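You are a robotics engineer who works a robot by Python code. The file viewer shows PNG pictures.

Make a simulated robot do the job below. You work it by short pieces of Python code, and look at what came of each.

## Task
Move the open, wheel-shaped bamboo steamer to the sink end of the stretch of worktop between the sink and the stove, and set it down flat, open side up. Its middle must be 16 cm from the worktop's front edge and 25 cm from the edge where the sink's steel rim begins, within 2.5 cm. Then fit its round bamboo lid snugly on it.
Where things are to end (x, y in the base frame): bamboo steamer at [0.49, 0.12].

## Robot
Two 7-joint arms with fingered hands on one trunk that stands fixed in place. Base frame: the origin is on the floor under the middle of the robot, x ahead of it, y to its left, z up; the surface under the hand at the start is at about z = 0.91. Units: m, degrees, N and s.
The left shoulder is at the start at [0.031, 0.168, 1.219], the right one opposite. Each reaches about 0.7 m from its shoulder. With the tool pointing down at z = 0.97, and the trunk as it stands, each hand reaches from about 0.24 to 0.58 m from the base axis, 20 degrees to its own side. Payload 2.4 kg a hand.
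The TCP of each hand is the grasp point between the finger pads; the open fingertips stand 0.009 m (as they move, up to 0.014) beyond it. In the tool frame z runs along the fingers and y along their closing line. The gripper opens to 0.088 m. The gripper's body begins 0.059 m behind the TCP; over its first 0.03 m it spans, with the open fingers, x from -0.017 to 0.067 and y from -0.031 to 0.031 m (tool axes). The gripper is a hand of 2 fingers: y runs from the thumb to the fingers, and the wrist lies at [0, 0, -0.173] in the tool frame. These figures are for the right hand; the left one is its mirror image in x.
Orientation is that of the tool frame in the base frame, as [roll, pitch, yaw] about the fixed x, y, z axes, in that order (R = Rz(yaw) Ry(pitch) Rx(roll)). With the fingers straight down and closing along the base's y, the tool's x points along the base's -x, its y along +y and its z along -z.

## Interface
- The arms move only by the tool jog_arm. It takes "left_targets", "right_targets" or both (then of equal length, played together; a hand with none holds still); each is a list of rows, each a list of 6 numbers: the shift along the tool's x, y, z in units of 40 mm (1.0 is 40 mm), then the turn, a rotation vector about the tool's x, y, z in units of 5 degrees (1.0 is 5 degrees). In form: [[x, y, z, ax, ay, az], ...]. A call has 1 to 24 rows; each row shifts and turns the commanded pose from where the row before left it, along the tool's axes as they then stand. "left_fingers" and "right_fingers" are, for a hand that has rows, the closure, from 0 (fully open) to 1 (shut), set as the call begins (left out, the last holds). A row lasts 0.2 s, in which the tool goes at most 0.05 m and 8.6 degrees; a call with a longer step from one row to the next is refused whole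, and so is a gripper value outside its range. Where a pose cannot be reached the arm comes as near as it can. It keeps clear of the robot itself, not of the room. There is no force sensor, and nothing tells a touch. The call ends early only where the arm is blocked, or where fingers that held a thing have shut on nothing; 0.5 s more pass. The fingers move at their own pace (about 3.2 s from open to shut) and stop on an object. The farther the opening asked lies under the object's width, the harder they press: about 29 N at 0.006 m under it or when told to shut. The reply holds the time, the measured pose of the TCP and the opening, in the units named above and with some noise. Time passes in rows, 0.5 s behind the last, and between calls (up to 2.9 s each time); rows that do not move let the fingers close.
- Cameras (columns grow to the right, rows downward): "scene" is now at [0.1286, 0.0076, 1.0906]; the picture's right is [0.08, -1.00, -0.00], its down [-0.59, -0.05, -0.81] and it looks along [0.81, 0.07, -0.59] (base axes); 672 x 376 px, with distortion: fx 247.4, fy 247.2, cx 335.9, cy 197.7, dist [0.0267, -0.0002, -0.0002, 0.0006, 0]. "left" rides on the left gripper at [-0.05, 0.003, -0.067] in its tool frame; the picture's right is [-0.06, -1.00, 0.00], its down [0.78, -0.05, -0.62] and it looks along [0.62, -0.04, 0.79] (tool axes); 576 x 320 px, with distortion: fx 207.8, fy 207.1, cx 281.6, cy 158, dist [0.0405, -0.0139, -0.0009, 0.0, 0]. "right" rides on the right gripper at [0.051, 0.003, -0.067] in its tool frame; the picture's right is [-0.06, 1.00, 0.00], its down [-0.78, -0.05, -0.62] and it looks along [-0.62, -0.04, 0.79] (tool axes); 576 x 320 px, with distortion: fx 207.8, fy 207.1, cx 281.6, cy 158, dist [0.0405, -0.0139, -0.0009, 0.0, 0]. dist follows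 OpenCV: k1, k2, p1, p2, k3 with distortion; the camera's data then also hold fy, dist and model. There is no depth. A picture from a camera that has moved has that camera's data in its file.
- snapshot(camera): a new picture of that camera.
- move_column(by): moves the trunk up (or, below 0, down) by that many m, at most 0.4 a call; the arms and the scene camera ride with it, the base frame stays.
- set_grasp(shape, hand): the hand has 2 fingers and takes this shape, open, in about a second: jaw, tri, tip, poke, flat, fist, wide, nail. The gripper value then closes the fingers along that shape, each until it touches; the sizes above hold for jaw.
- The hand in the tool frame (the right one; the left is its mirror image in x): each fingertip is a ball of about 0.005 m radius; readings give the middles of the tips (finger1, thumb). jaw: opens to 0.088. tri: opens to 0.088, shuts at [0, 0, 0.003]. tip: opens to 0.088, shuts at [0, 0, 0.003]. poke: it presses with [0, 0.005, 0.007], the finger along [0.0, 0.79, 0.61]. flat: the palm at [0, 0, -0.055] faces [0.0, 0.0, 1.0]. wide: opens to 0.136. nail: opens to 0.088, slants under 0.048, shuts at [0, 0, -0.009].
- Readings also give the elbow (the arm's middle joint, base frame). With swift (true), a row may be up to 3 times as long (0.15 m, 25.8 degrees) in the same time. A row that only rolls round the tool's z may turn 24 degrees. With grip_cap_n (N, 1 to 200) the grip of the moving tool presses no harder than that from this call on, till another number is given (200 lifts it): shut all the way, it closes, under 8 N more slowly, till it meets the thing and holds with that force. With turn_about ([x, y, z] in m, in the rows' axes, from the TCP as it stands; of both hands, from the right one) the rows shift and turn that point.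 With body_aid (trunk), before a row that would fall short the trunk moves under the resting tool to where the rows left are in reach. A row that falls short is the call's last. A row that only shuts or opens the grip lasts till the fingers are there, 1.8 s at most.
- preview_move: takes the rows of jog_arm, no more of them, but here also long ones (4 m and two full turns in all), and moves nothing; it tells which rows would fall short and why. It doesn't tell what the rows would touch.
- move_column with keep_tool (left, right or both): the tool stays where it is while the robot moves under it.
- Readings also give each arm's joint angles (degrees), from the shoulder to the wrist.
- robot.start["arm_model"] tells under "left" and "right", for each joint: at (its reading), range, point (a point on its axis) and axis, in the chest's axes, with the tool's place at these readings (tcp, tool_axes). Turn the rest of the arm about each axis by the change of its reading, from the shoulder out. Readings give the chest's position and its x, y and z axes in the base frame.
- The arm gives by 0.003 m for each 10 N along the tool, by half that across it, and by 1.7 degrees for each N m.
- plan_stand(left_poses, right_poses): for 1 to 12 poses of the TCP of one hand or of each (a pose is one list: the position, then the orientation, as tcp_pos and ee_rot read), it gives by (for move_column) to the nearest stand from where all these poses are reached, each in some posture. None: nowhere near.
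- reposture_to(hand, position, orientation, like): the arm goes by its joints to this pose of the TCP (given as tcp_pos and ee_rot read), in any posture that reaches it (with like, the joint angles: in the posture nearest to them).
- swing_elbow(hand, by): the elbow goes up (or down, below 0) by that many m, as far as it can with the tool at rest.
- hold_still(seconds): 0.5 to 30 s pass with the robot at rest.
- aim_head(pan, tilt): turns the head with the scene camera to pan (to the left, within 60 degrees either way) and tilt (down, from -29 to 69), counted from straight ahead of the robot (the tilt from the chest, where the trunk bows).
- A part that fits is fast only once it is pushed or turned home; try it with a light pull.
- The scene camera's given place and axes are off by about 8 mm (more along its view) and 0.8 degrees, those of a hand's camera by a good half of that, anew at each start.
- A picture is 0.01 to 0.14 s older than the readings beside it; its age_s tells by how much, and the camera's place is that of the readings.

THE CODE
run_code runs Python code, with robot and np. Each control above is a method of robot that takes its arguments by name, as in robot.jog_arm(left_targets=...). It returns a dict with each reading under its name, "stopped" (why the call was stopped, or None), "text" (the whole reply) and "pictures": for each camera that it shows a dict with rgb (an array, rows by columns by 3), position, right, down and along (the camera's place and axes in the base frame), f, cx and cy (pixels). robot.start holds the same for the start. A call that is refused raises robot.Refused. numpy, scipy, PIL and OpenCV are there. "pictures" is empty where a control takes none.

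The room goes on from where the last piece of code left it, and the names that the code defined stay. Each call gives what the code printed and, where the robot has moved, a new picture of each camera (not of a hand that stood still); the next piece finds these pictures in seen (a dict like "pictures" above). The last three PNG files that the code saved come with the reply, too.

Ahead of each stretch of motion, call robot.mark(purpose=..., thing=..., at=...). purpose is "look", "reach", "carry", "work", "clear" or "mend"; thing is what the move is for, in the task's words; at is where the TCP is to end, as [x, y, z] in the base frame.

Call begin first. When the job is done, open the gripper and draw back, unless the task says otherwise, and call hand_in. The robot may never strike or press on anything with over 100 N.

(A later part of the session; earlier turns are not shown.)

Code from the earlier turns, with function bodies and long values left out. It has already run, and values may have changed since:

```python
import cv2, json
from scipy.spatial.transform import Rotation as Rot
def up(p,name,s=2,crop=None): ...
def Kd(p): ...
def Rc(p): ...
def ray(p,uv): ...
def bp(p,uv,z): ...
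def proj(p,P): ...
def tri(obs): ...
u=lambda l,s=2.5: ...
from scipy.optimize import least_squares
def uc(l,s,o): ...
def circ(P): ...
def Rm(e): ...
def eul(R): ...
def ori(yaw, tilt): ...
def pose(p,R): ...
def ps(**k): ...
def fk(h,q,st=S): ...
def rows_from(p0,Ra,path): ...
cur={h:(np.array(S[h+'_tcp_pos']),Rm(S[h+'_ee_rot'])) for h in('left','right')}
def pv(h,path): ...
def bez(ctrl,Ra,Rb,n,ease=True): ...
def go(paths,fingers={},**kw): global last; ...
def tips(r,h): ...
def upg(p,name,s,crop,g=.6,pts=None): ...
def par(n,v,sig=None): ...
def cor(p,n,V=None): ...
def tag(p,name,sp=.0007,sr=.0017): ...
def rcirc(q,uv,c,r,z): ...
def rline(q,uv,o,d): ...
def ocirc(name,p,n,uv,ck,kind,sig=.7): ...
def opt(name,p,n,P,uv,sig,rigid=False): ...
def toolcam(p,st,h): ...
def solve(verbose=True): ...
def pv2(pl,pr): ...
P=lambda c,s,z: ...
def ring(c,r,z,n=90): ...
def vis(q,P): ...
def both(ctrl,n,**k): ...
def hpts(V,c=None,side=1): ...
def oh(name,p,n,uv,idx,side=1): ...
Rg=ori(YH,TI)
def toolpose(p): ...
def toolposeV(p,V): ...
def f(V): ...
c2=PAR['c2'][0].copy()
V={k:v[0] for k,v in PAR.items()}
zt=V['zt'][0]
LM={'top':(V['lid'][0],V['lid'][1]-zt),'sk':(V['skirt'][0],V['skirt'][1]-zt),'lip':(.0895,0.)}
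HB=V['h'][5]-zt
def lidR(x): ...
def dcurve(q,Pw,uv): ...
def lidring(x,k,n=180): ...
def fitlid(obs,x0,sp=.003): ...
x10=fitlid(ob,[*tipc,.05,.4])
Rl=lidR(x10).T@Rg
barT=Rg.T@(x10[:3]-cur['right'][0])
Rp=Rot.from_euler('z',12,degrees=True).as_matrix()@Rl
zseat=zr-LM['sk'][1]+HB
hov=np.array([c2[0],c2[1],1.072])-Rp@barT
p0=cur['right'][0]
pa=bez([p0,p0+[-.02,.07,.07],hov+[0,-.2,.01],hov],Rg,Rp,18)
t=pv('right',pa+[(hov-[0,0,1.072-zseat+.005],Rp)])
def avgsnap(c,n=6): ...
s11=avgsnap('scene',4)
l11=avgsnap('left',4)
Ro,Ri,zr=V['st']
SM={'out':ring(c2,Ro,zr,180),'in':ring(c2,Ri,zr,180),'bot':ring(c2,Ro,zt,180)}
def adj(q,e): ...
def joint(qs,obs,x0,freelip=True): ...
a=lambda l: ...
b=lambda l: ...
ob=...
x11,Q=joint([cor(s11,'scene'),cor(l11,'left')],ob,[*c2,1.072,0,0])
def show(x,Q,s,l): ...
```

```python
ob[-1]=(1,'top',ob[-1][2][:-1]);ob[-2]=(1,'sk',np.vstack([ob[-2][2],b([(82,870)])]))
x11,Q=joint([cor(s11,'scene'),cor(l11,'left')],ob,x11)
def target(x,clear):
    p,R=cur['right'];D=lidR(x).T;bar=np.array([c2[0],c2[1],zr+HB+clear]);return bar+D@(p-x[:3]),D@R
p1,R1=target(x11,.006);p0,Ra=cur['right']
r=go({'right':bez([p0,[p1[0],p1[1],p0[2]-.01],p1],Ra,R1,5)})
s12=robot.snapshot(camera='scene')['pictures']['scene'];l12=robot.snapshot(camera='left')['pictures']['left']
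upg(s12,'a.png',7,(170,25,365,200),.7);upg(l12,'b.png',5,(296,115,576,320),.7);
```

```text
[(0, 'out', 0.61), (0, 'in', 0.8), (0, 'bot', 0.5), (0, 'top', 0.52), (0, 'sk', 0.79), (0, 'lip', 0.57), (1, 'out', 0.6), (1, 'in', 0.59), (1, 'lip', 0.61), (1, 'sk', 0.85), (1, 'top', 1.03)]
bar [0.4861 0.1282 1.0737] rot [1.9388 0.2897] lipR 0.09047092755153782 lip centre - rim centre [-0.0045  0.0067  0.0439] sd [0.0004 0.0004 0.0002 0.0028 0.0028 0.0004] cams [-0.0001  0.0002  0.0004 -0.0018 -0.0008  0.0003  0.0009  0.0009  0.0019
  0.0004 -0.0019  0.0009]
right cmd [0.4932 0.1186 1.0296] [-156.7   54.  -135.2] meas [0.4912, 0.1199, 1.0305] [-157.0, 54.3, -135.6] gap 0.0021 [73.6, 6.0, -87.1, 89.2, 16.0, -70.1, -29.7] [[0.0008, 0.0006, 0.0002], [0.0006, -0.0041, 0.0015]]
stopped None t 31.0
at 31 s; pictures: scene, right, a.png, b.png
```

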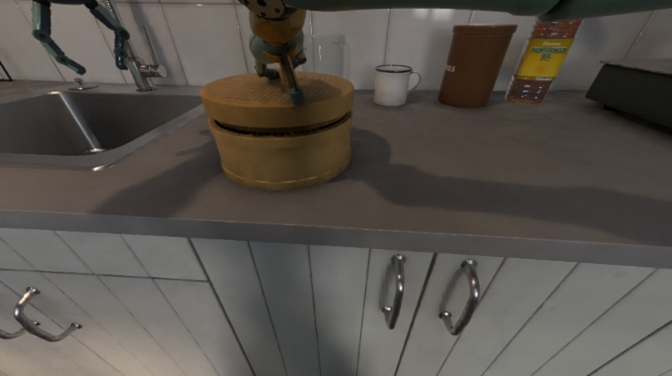

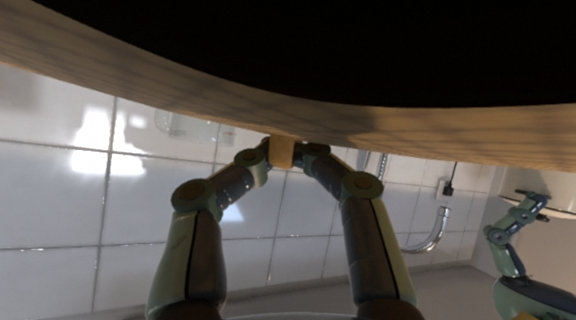

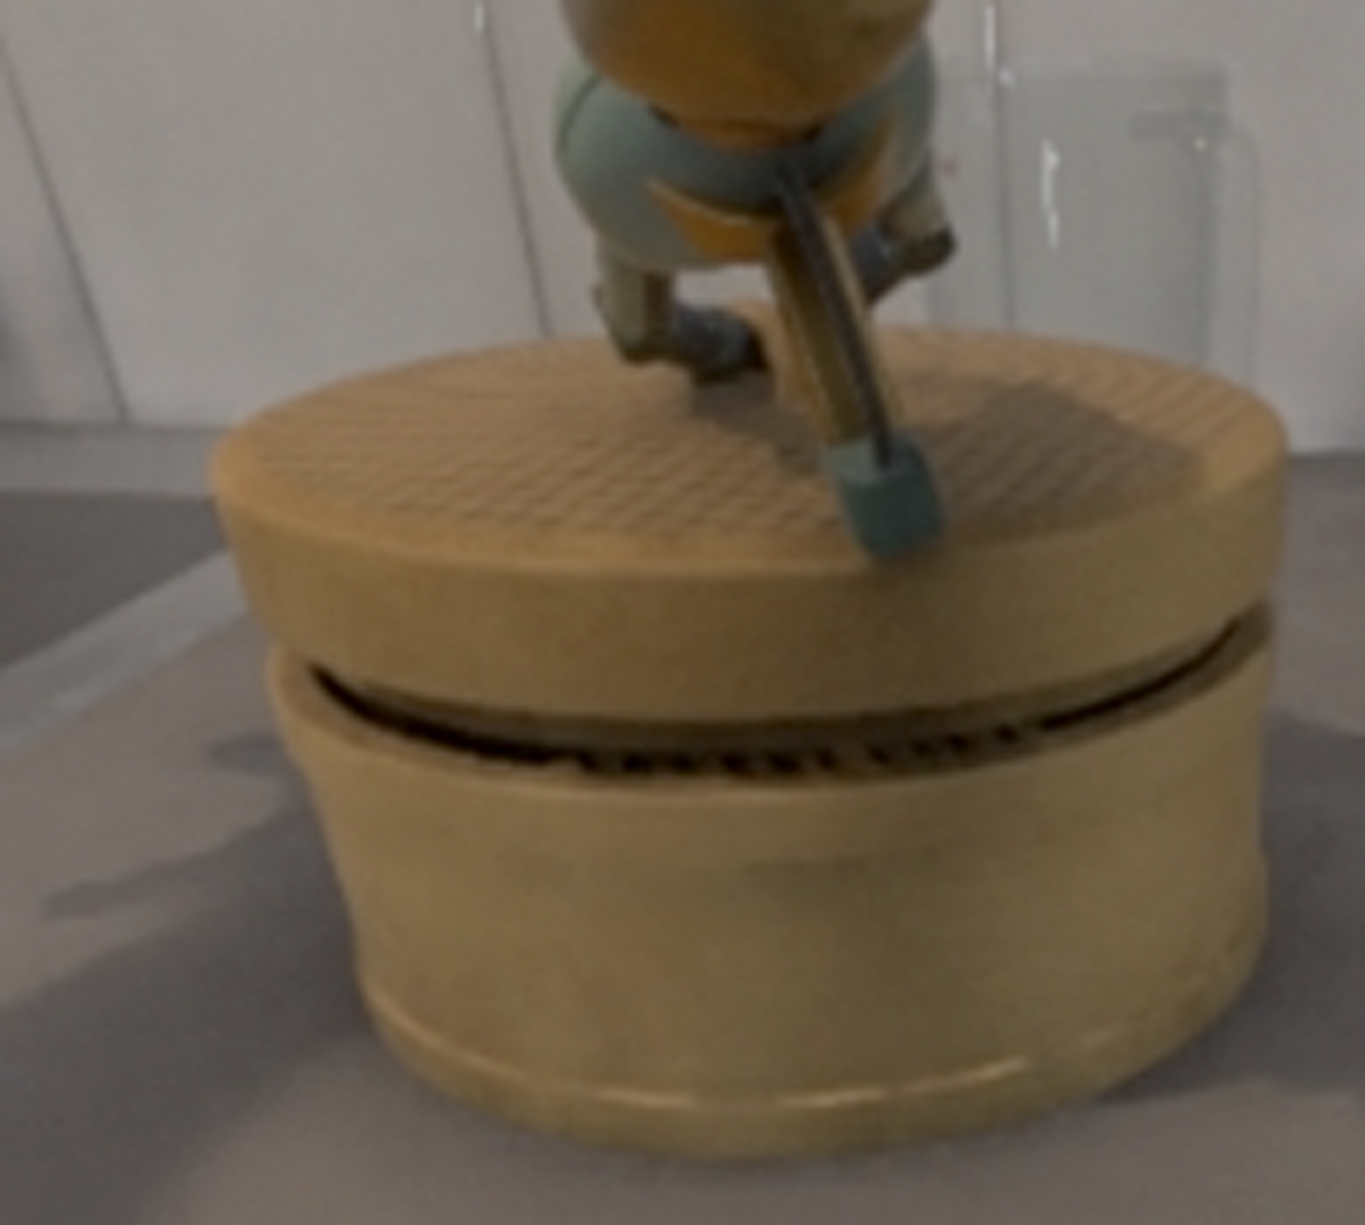

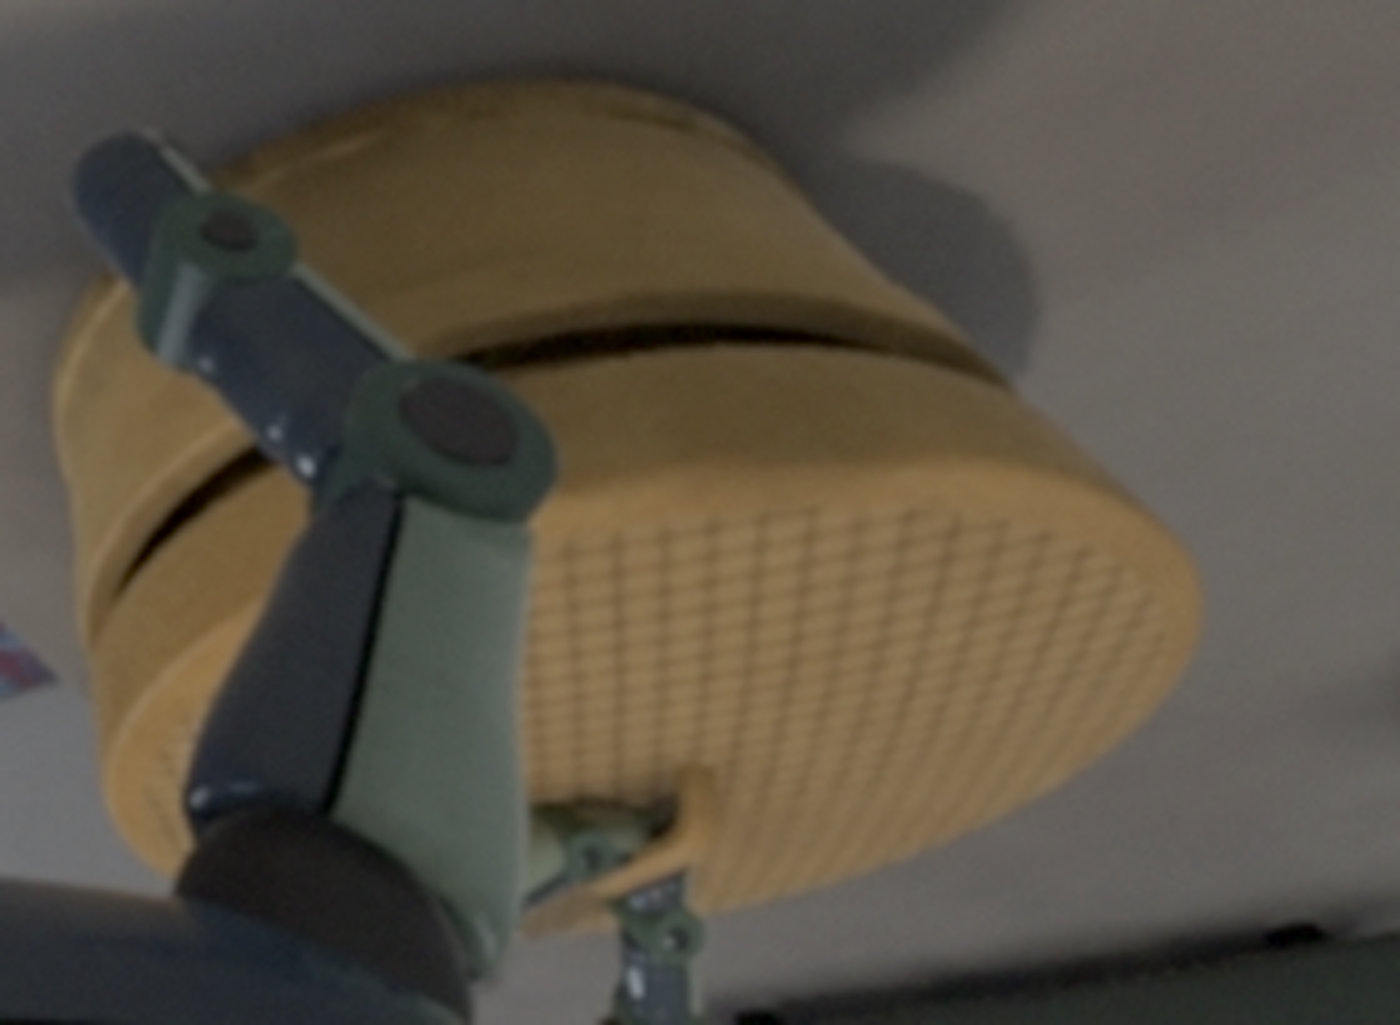

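```python
obS=[(0,'out',a([(267,672),(1276,615),(1240,672),(1150,722),(1000,767),(850,792),(700,801),(550,793),(420,768),(320,728)])),
(0,'in',a([(1205,662),(1110,715),(980,752),(840,771),(700,777),(560,768),(430,743),(345,706)])),ob[2],
(1,'in',b([(135,555),(180,500),(245,448),(460,352),(560,330),(690,319),(800,328),(900,356)])),
(1,'out',b([(78,620),(105,535),(165,465),(220,425),(600,293),(720,286),(850,300)]))]
ob2=obS+[(0,'top',a([(212,475),(235,430),(330,387),(470,350),(1100,345),(1220,382),(1285,440),(1240,490),(1100,533),(980,556),(750,577),(600,577),(430,560),(290,525)])),
(0,'sk',a([(275,635),(330,670),(430,700),(560,720),(700,724),(850,716),(1000,693),(1130,660),(1230,620),(1268,585)])),
(0,'lip',a([(345,692),(430,725),(550,746),(700,752),(900,743),(1050,714),(1150,678),(1220,635)])),
(1,'sk',b([(92,650),(140,575),(200,518),(270,468),(520,378),(620,356),(750,344),(880,352),(980,380)])),
(1,'top',b([(105,780),(120,835),(170,885),(135,700),(200,642),(560,497),(700,472),(850,460),(1000,462),(1120,495),(1185,550),(1203,610),(1175,680),(1090,755),(950,832),(820,885),(720,912)]))]
x12,Q=joint([cor(s12,'scene'),cor(l12,'left')],ob2,[*c2,1.036,0,0],freelip=False)
show(x12,Q,s12,l12)
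```

```text
[(0, 'out', 0.41), (0, 'in', 0.44), (0, 'bot', 0.39), (1, 'in', 0.36), (1, 'out', 0.9), (0, 'top', 0.4), (0, 'sk', 0.51), (0, 'lip', 0.94), (1, 'sk', 0.75), (1, 'top', 0.64)]
bar [0.49   0.1219 1.0334] rot [0.4487 0.2262] lipR 0.09068658518502667 lip centre - rim centre [-0.0005 -0.0009  0.0035] sd [0.0004 0.0004 0.0003 0.0032 0.0032 0.0003] cams [ 0.0003  0.0002  0.0002  0.0007  0.0005  0.0001  0.0007  0.0002  0.0008
 -0.0006 -0.001   0.0007]
at 31 s; pictures: a.png, b.png
```

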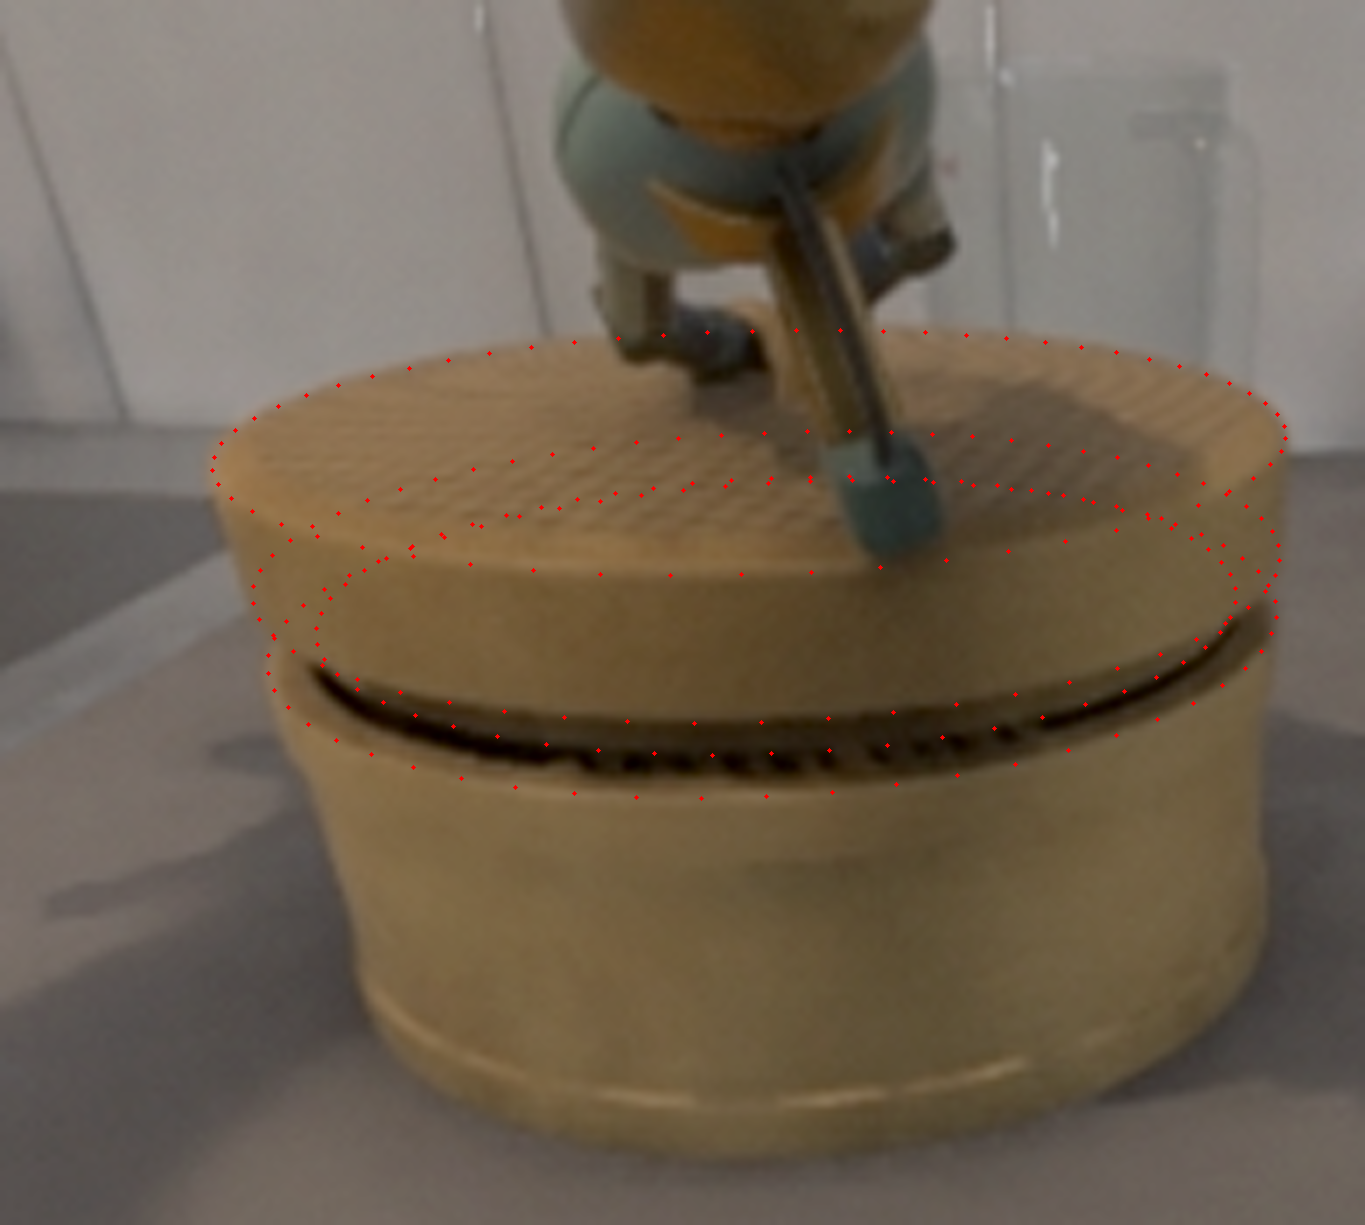

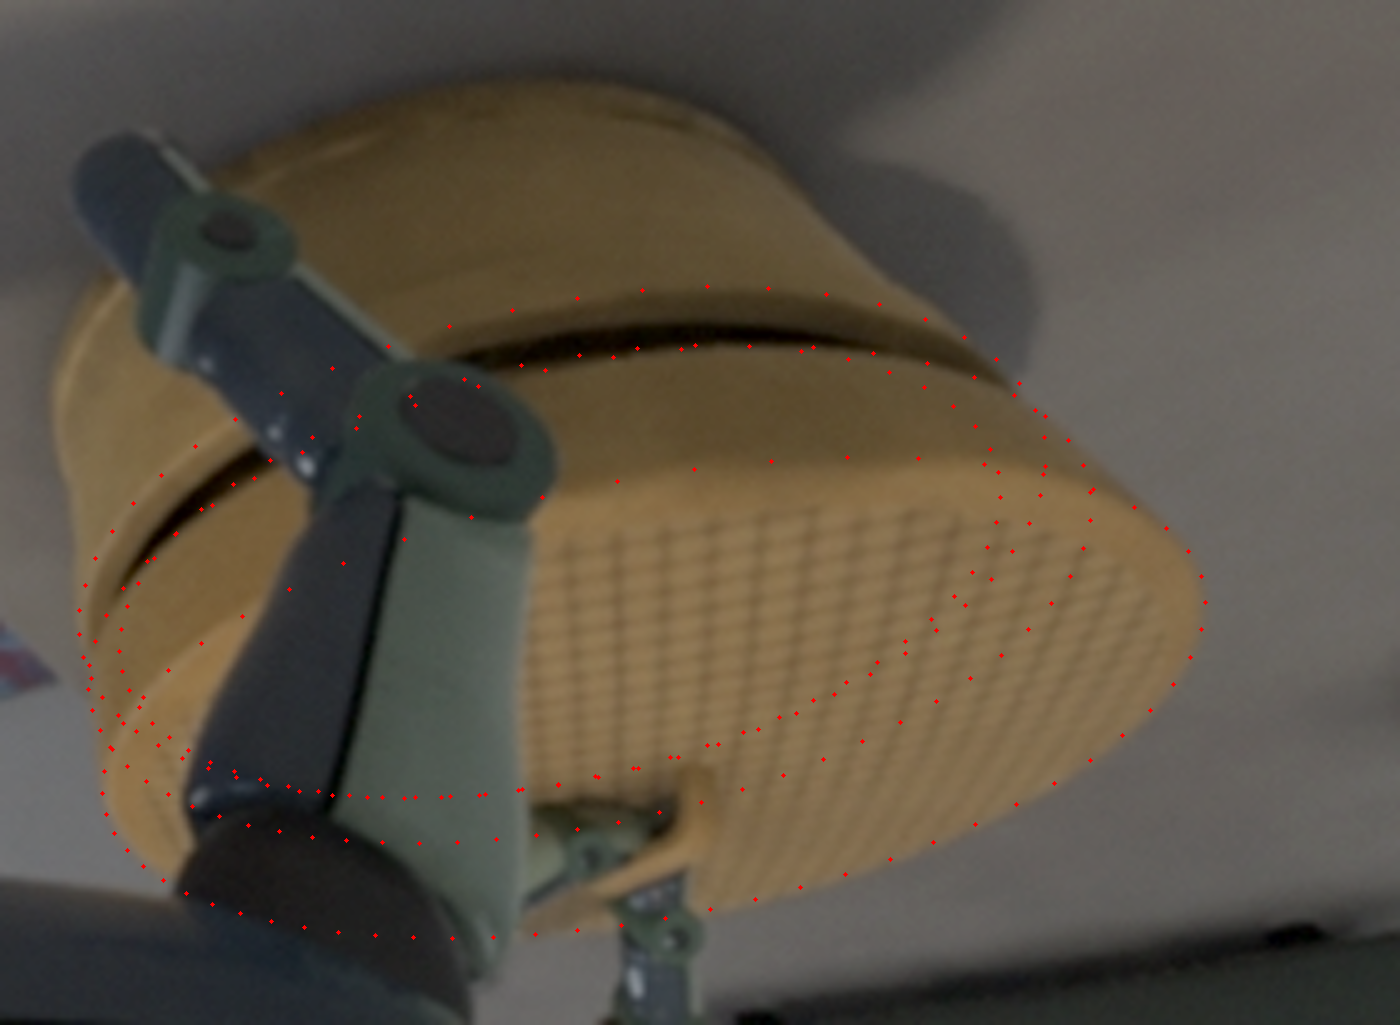

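```python
pa=[target(x12,c) for c in(.002,-.001,-.0045,-.008)]
ax=np.cross([0,0,1],pa[-1][1][:,2]);ax/=np.linalg.norm(ax)
pitch=lambda d,R:Rot.from_rotvec(ax*np.radians(d)).as_matrix()@R
pS,RS=pa[-1]
pa+=[(pS-[0,0,.0015],pitch(1.5,RS)),(pS-[0,0,.003],pitch(3,RS))]
print(RS[:,2],pa[-1][1][:,2])
robot.mark(purpose='work',thing='round bamboo lid',at=[float(v) for v in pa[-1][0]])
r=go({'right':pa})
s13=robot.snapshot(camera='scene')['pictures']['scene'];l13=robot.snapshot(camera='left')['pictures']['left']
upg(s13,'a.png',7,(170,25,365,200),.7);upg(l13,'b.png',5,(296,115,576,320),.7);
```

```text
[ 0.8083  0.2385 -0.5382] [ 0.7802  0.2302 -0.5816]
right cmd [0.4935 0.1198 1.0151] [-158.2   51.2 -136.4] meas [0.4934, 0.1202, 1.0188] [-157.3, 51.6, -135.9] gap 0.0021 [73.3, 4.7, -87.4, 86.0, 18.1, -69.4, -31.6] [[0.0008, 0.0006, 0.0002], [0.0002, -0.0049, 0.0021]]
stopped None t 32.5
at 32 s; pictures: scene, right, a.png, b.png
```

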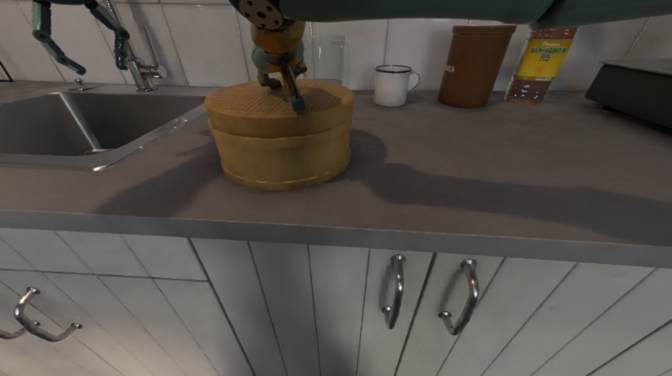

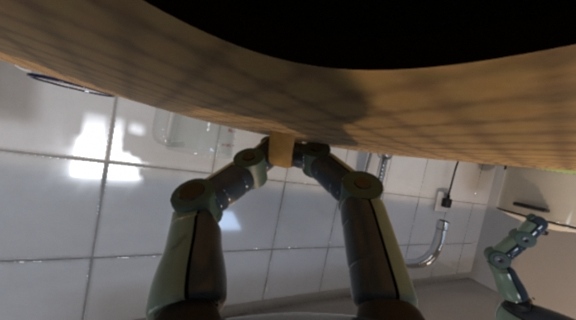

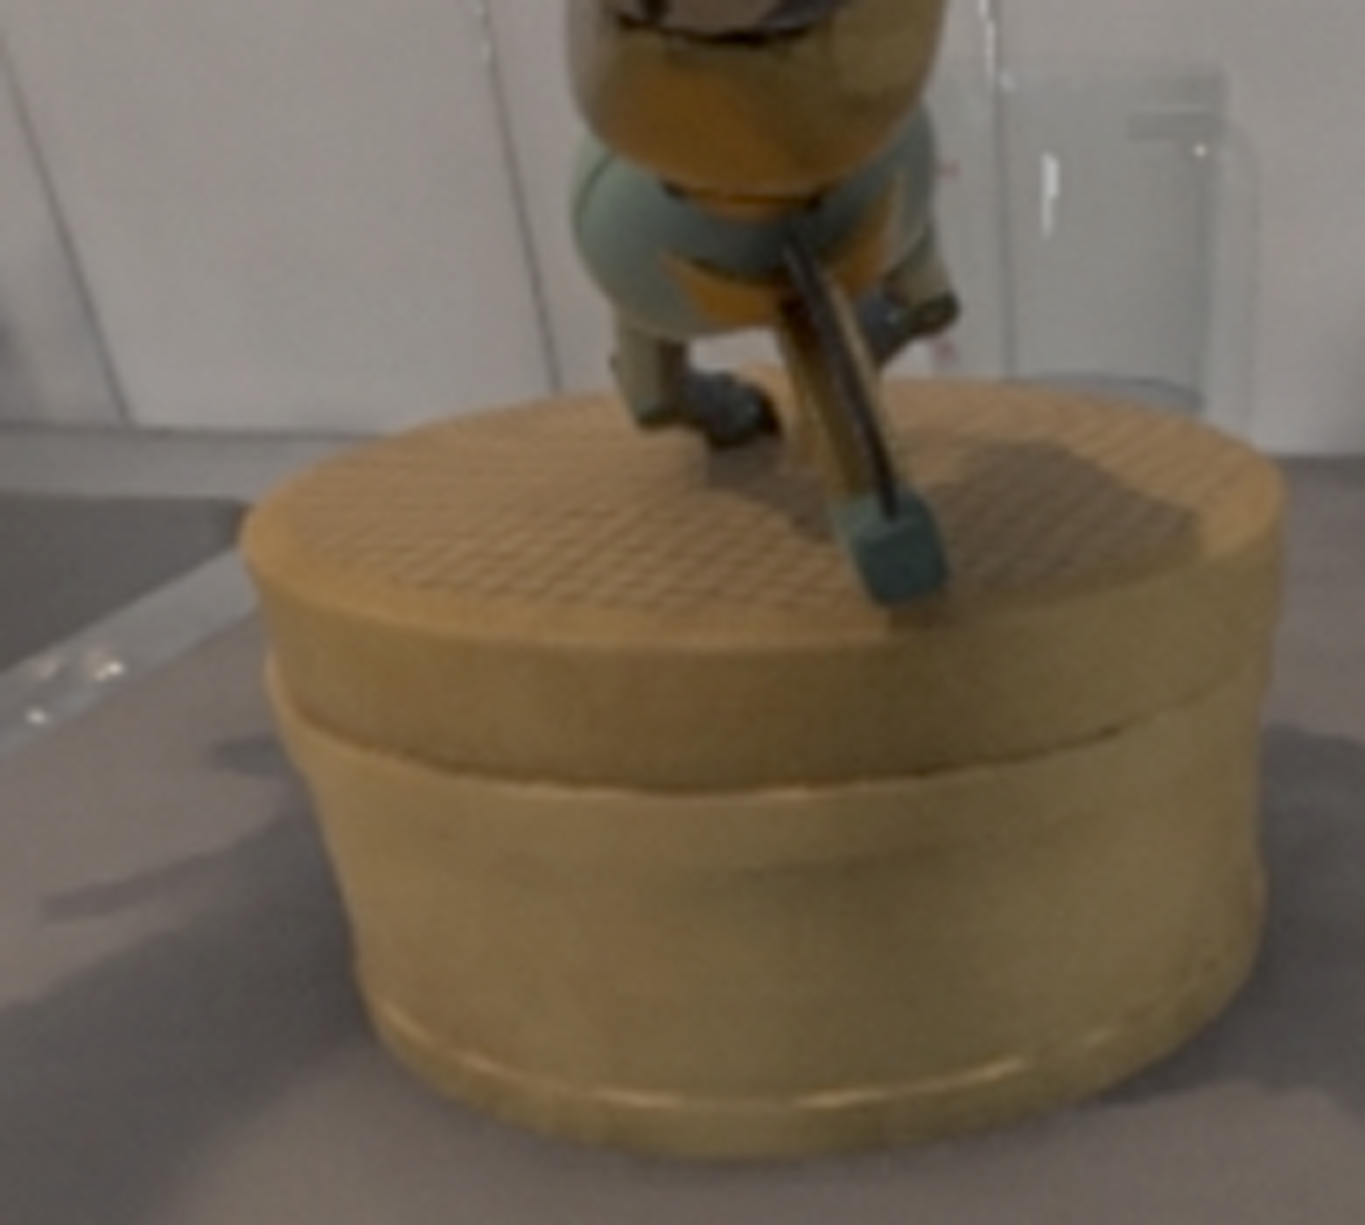

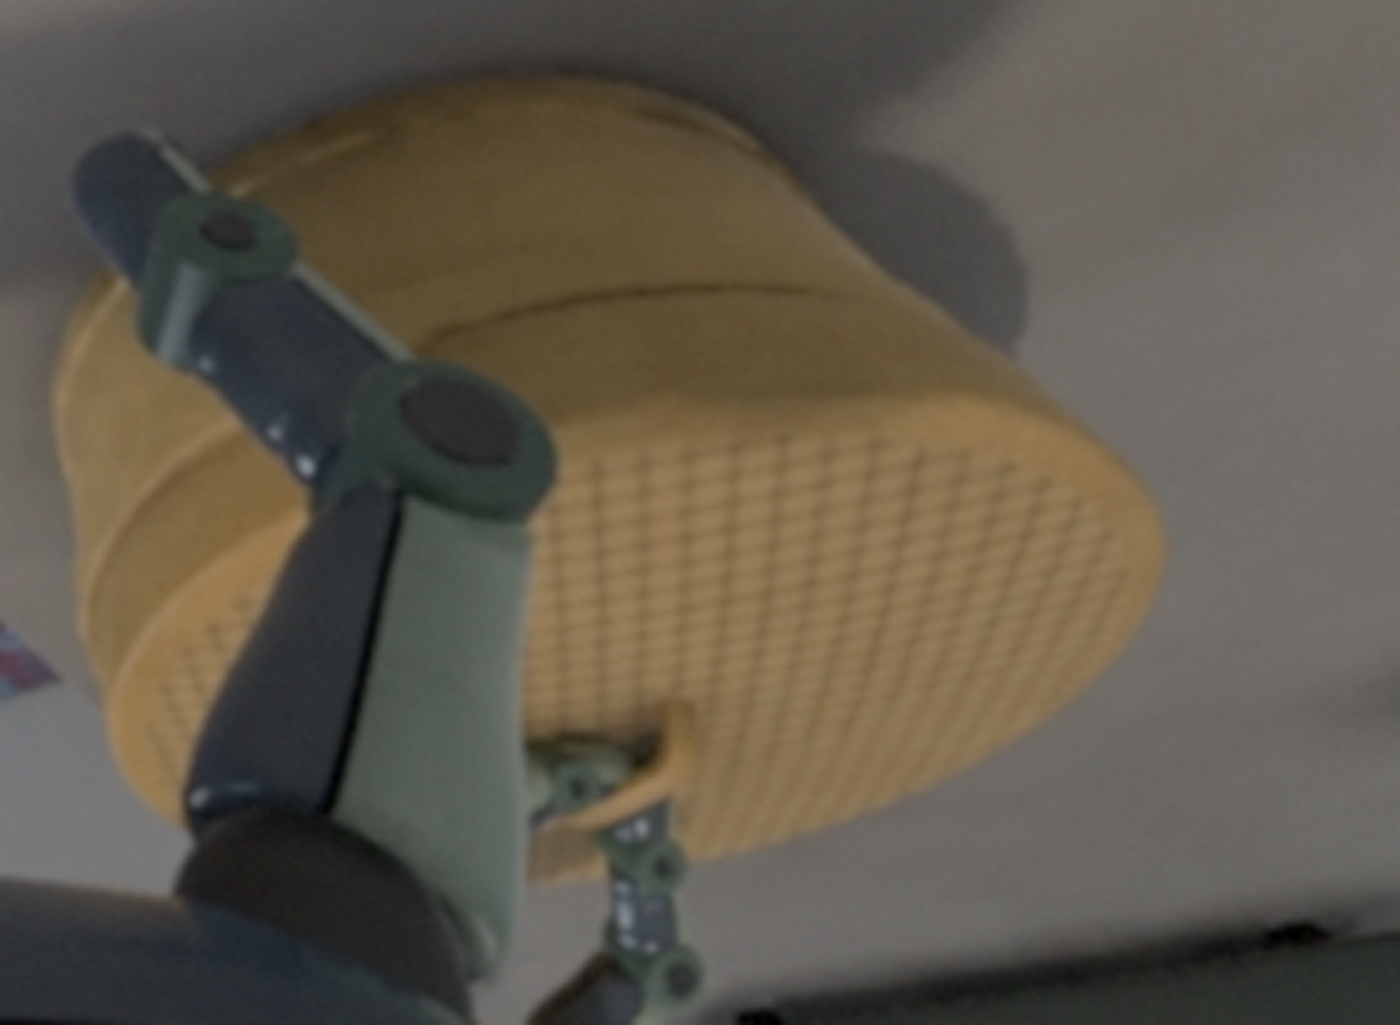

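```python
ob3=[(0,'out',a([(265,675),(1150,724),(1000,769),(850,794),(700,803),(550,795),(420,770),(320,732)])),(0,'bot',a([(383,1035),(450,1092),(570,1139),(710,1159),(860,1153),(1000,1126),(1130,1079),(1220,1015),(1260,950)])),
(1,'out',b([(76,620),(105,535),(165,463),(220,423),(600,291),(720,284),(850,298)])),
(0,'top',a([(240,545),(265,497),(360,447),(500,408),(1100,392),(1220,428),(1283,485),(1240,540),(1100,595),(980,622),(750,650),(600,650),(430,632),(300,595)])),
(1,'top',b([(105,720),(122,778),(170,828),(135,640),(200,575),(280,522),(560,435),(700,408),(850,397),(1000,403),(1100,445),(1150,495),(1166,550),(1140,620),(1060,698),(930,775),(800,830),(700,862)]))]
x13,Q=joint([cor(s13,'scene'),cor(l13,'left')],ob3,[*c2,1.022,0,0],freelip=False)
print('seat gap',x13[2]-zseat)
```

```text
[(0, 'out', 0.45), (0, 'bot', 0.4), (1, 'out', 0.44), (0, 'top', 0.54), (1, 'top', 0.96)]
bar [0.4926 0.1219 1.0227] rot [ 0.2442 -0.1507] lipR 0.09068658518502667 lip centre - rim centre [ 0.0025 -0.0011 -0.0072] sd [0.0006 0.0006 0.0004 0.004  0.0041 0.0003] cams [ 0.0004  0.0003  0.0002  0.001   0.0001  0.0002  0.0013  0.0001  0.0008
 -0.0018 -0.0005  0.0012]
seat gap 0.0012969907472044628
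at 32 s; pictures: none, as the robot has not moved
```

```python
pc,Rc_=cur['right']
r=go({'right':[(pc+[-.0003,0,-.002],Rc_),(pc+[-.0005,0,-.0038],Rc_)]})
s14=robot.snapshot(camera='scene')['pictures']['scene'];l14=robot.snapshot(camera='left')['pictures']['left']
upg(s14,'a.png',7,(170,25,365,200),.7);upg(l14,'b.png',5,(296,115,576,320),.7)
def shift(p,q,box):
    g=lambda p:cv2.cvtColor(np.array(p['rgb'],np.uint8),cv2.COLOR_RGB2GRAY).astype(np.float32)
    A=g(p)[box[1]:box[3],box[0]:box[2]];M=np.array([[1,0,box[0]],[0,1,box[1]]],np.float32)
    _,M=cv2.findTransformECC(A,g(q),M,cv2.MOTION_TRANSLATION,(3,100,1e-6),None,3);return (M[:,2]-box[:2]).round(2)
def seam(s,l): print('left: lid',shift(l13,l,(450,200,540,290)),'steamer',shift(l13,l,(365,120,465,160)),' scene: lid',shift(s13,s,(198,88,240,115)),shift(s13,s,(335,85,360,110)),'steamer',shift(s13,s,(215,160,355,197)))
seam(s14,l14)
```

```text
right cmd [0.493  0.1198 1.0113] [-158.2   51.2 -136.4] meas [0.4932, 0.1201, 1.0187] [-157.4, 51.7, -135.7] gap 0.0021 [73.2, 4.9, -87.3, 86.2, 18.1, -69.1, -31.7] [[0.0008, 0.0006, 0.0002], [0.0002, -0.0049, 0.0021]]
stopped None t 33.3
left: lid [-0.18  1.02] steamer [0.06 0.73]  scene: lid [0.51 0.07] [0.02 0.05] steamer [ 0.3  -0.01]
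at 33 s; pictures: scene, a.png, b.png
```

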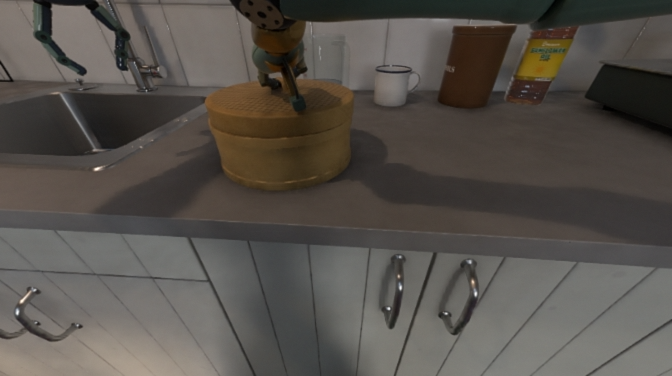

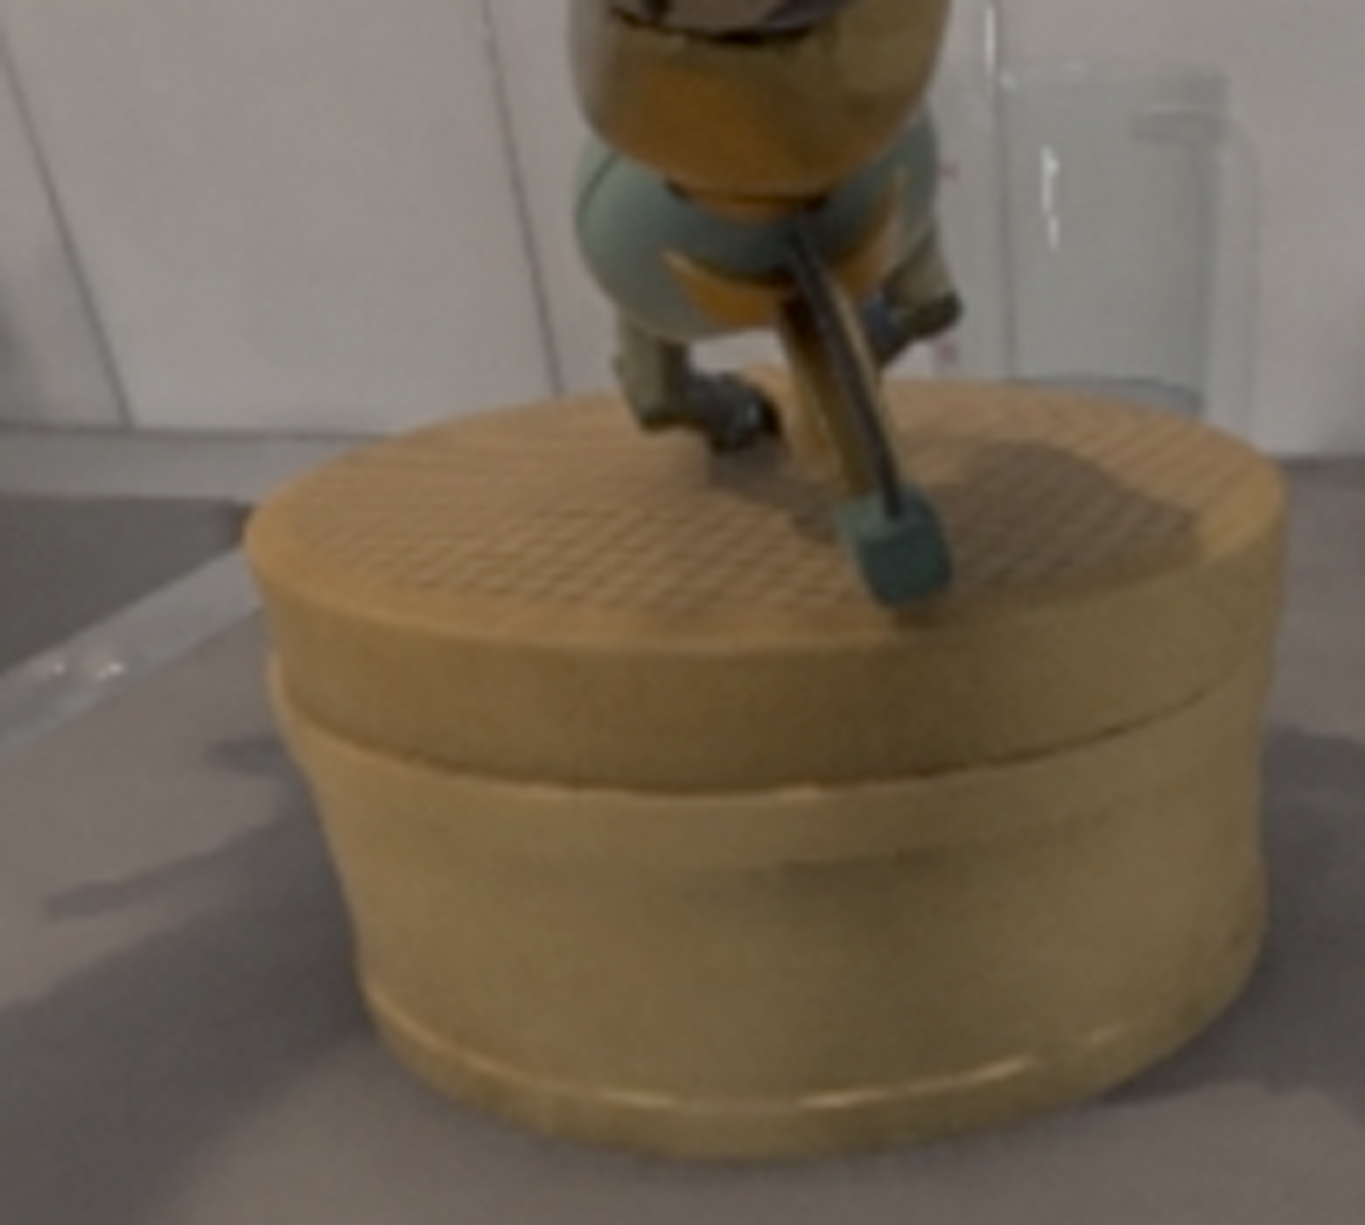

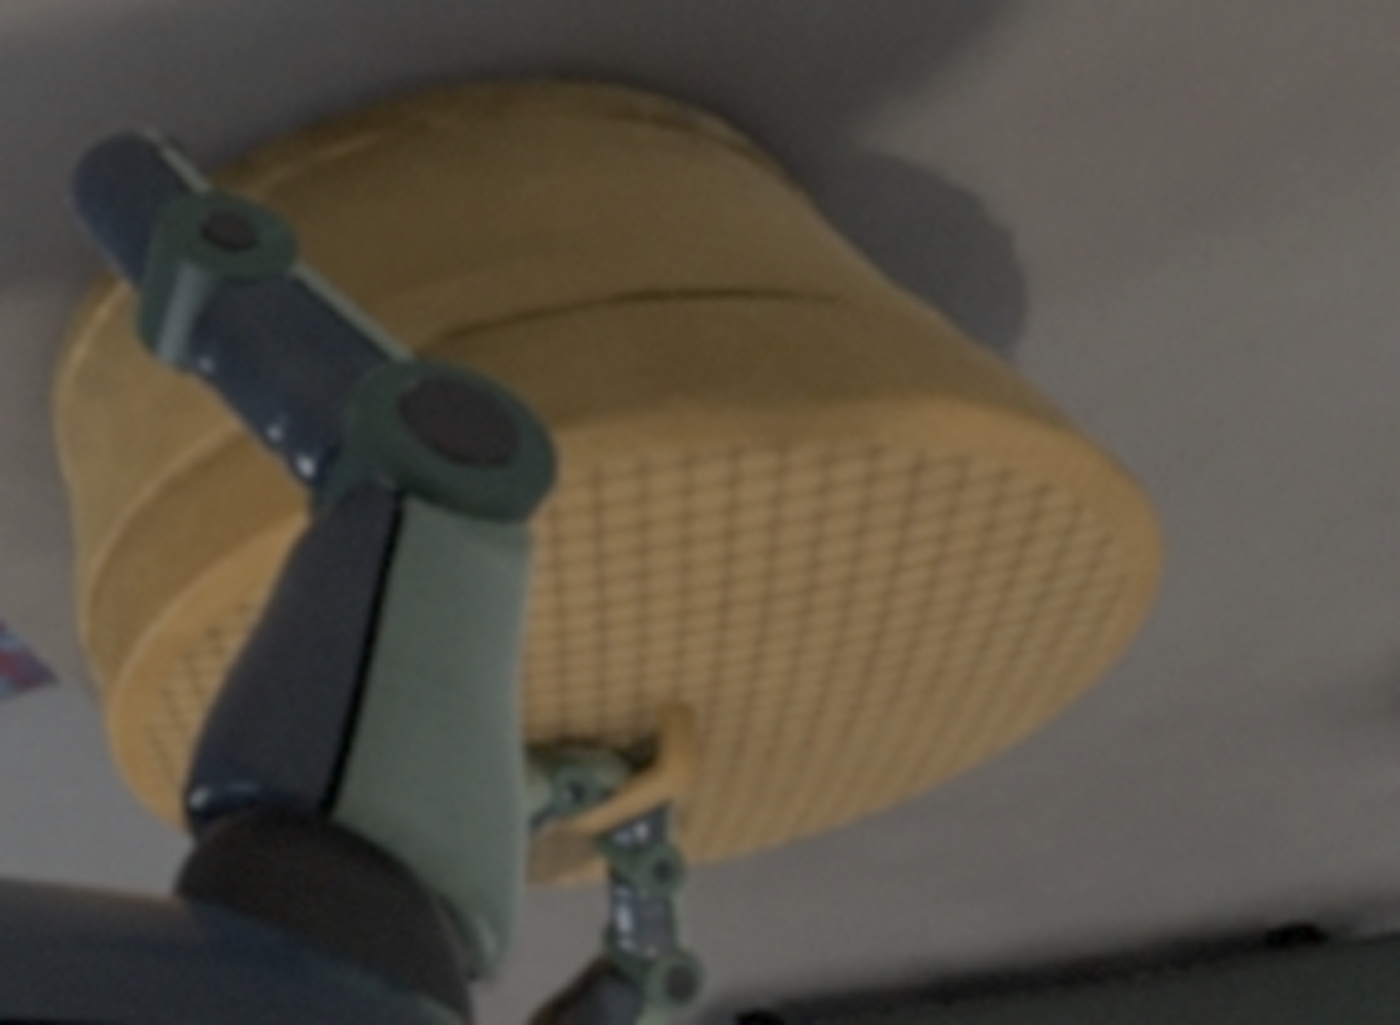

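```python
END=np.array([.43,-.06,1.13])
robot.mark(purpose='clear',thing='round bamboo lid',at=[float(v) for v in END])
pc,Rc_=cur['right'];print(Rc_)
hd=np.array([Rc_[1,1],-Rc_[0,1],0]);hd/=np.linalg.norm(hd)
roll=lambda d:Rot.from_rotvec(hd*np.radians(d)).as_matrix()@Rc_
print(roll(8)[:,1])
pa=[(np.array([pc[0],pc[1],z]),roll(d)) for z,d in((1.0165,0),(1.018,1),(1.019,3.5),(1.020,6),(1.021,8))]
r=go({'right':pa},{'right':.6})
s15=robot.snapshot(camera='scene')['pictures']['scene'];l15=robot.snapshot(camera='left')['pictures']['left']
upg(s15,'a.png',7,(170,25,365,200),.7);upg(l15,'b.png',5,(296,115,576,320),.7);seam(s15,l15)
```

```text
[[-0.4534 -0.4309  0.7802]
 [-0.4323  0.8718  0.2302]
 [-0.7794 -0.2329 -0.5816]]
[-0.441   0.8924 -0.0953]
right cmd [0.493  0.1198 1.021 ] [-170.9   52.9 -146.4] meas [0.4913, 0.1191, 1.0236] [-170.8, 53.1, -146.5] gap 0.0415 [72.8, 7.3, -84.9, 88.1, 21.8, -65.4, -28.8] [[0.0005, 0.0316, 0.0034], [0.0008, -0.0235, 0.0033]]
stopped None t 34.7
Traceback (most recent call last):
  File "code36", line 11, in <module>
    upg(s15,'a.png',7,(170,25,365,200),.7);upg(l15,'b.png',5,(296,115,576,320),.7);seam(s15,l15)
                                                                                   ~~~~^^^^^^^^^
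  File "code35", line 10, in seam
    def seam(s,l): print('left: lid',shift(l13,l,(450,200,540,290)),'steamer',shift(l13,l,(365,120,465,160)),' scene: lid',shift(s13,s,(198,88,240,115)),shift(s13,s,(335,85,360,110)),'steamer',shift(s13,s,(215,160,355,197)))
                                                                                                                           ~~~~~^^^^^^^^^^^^^^^^^^^^^^^^
  File "code35", line 9, in shift
    _,M=cv2.findTransformECC(A,g(q),M,cv2.MOTION_TRANSLATION,(3,100,1e-6),None,3);return (M[:,2]-box[:2]).round(2)
        ~~~~~~~~~~~~~~~~~~~~^^^^^^^^^^^^^^^^^^^^^^^^^^^^^^^^^^^^^^^^^^^^^^^^^^^^^
cv2.error: OpenCV(4.12.0) /io/opencv/modules/video/src/ecc.cpp:589: error: (-7:Iterations do not converge) The algorithm stopped before its convergence. The correlation is going to be minimized. Images may be uncorrelated or non-overlapped in function 'findTransformECC'
at 35 s; pictures: scene, right, a.png, b.png
```

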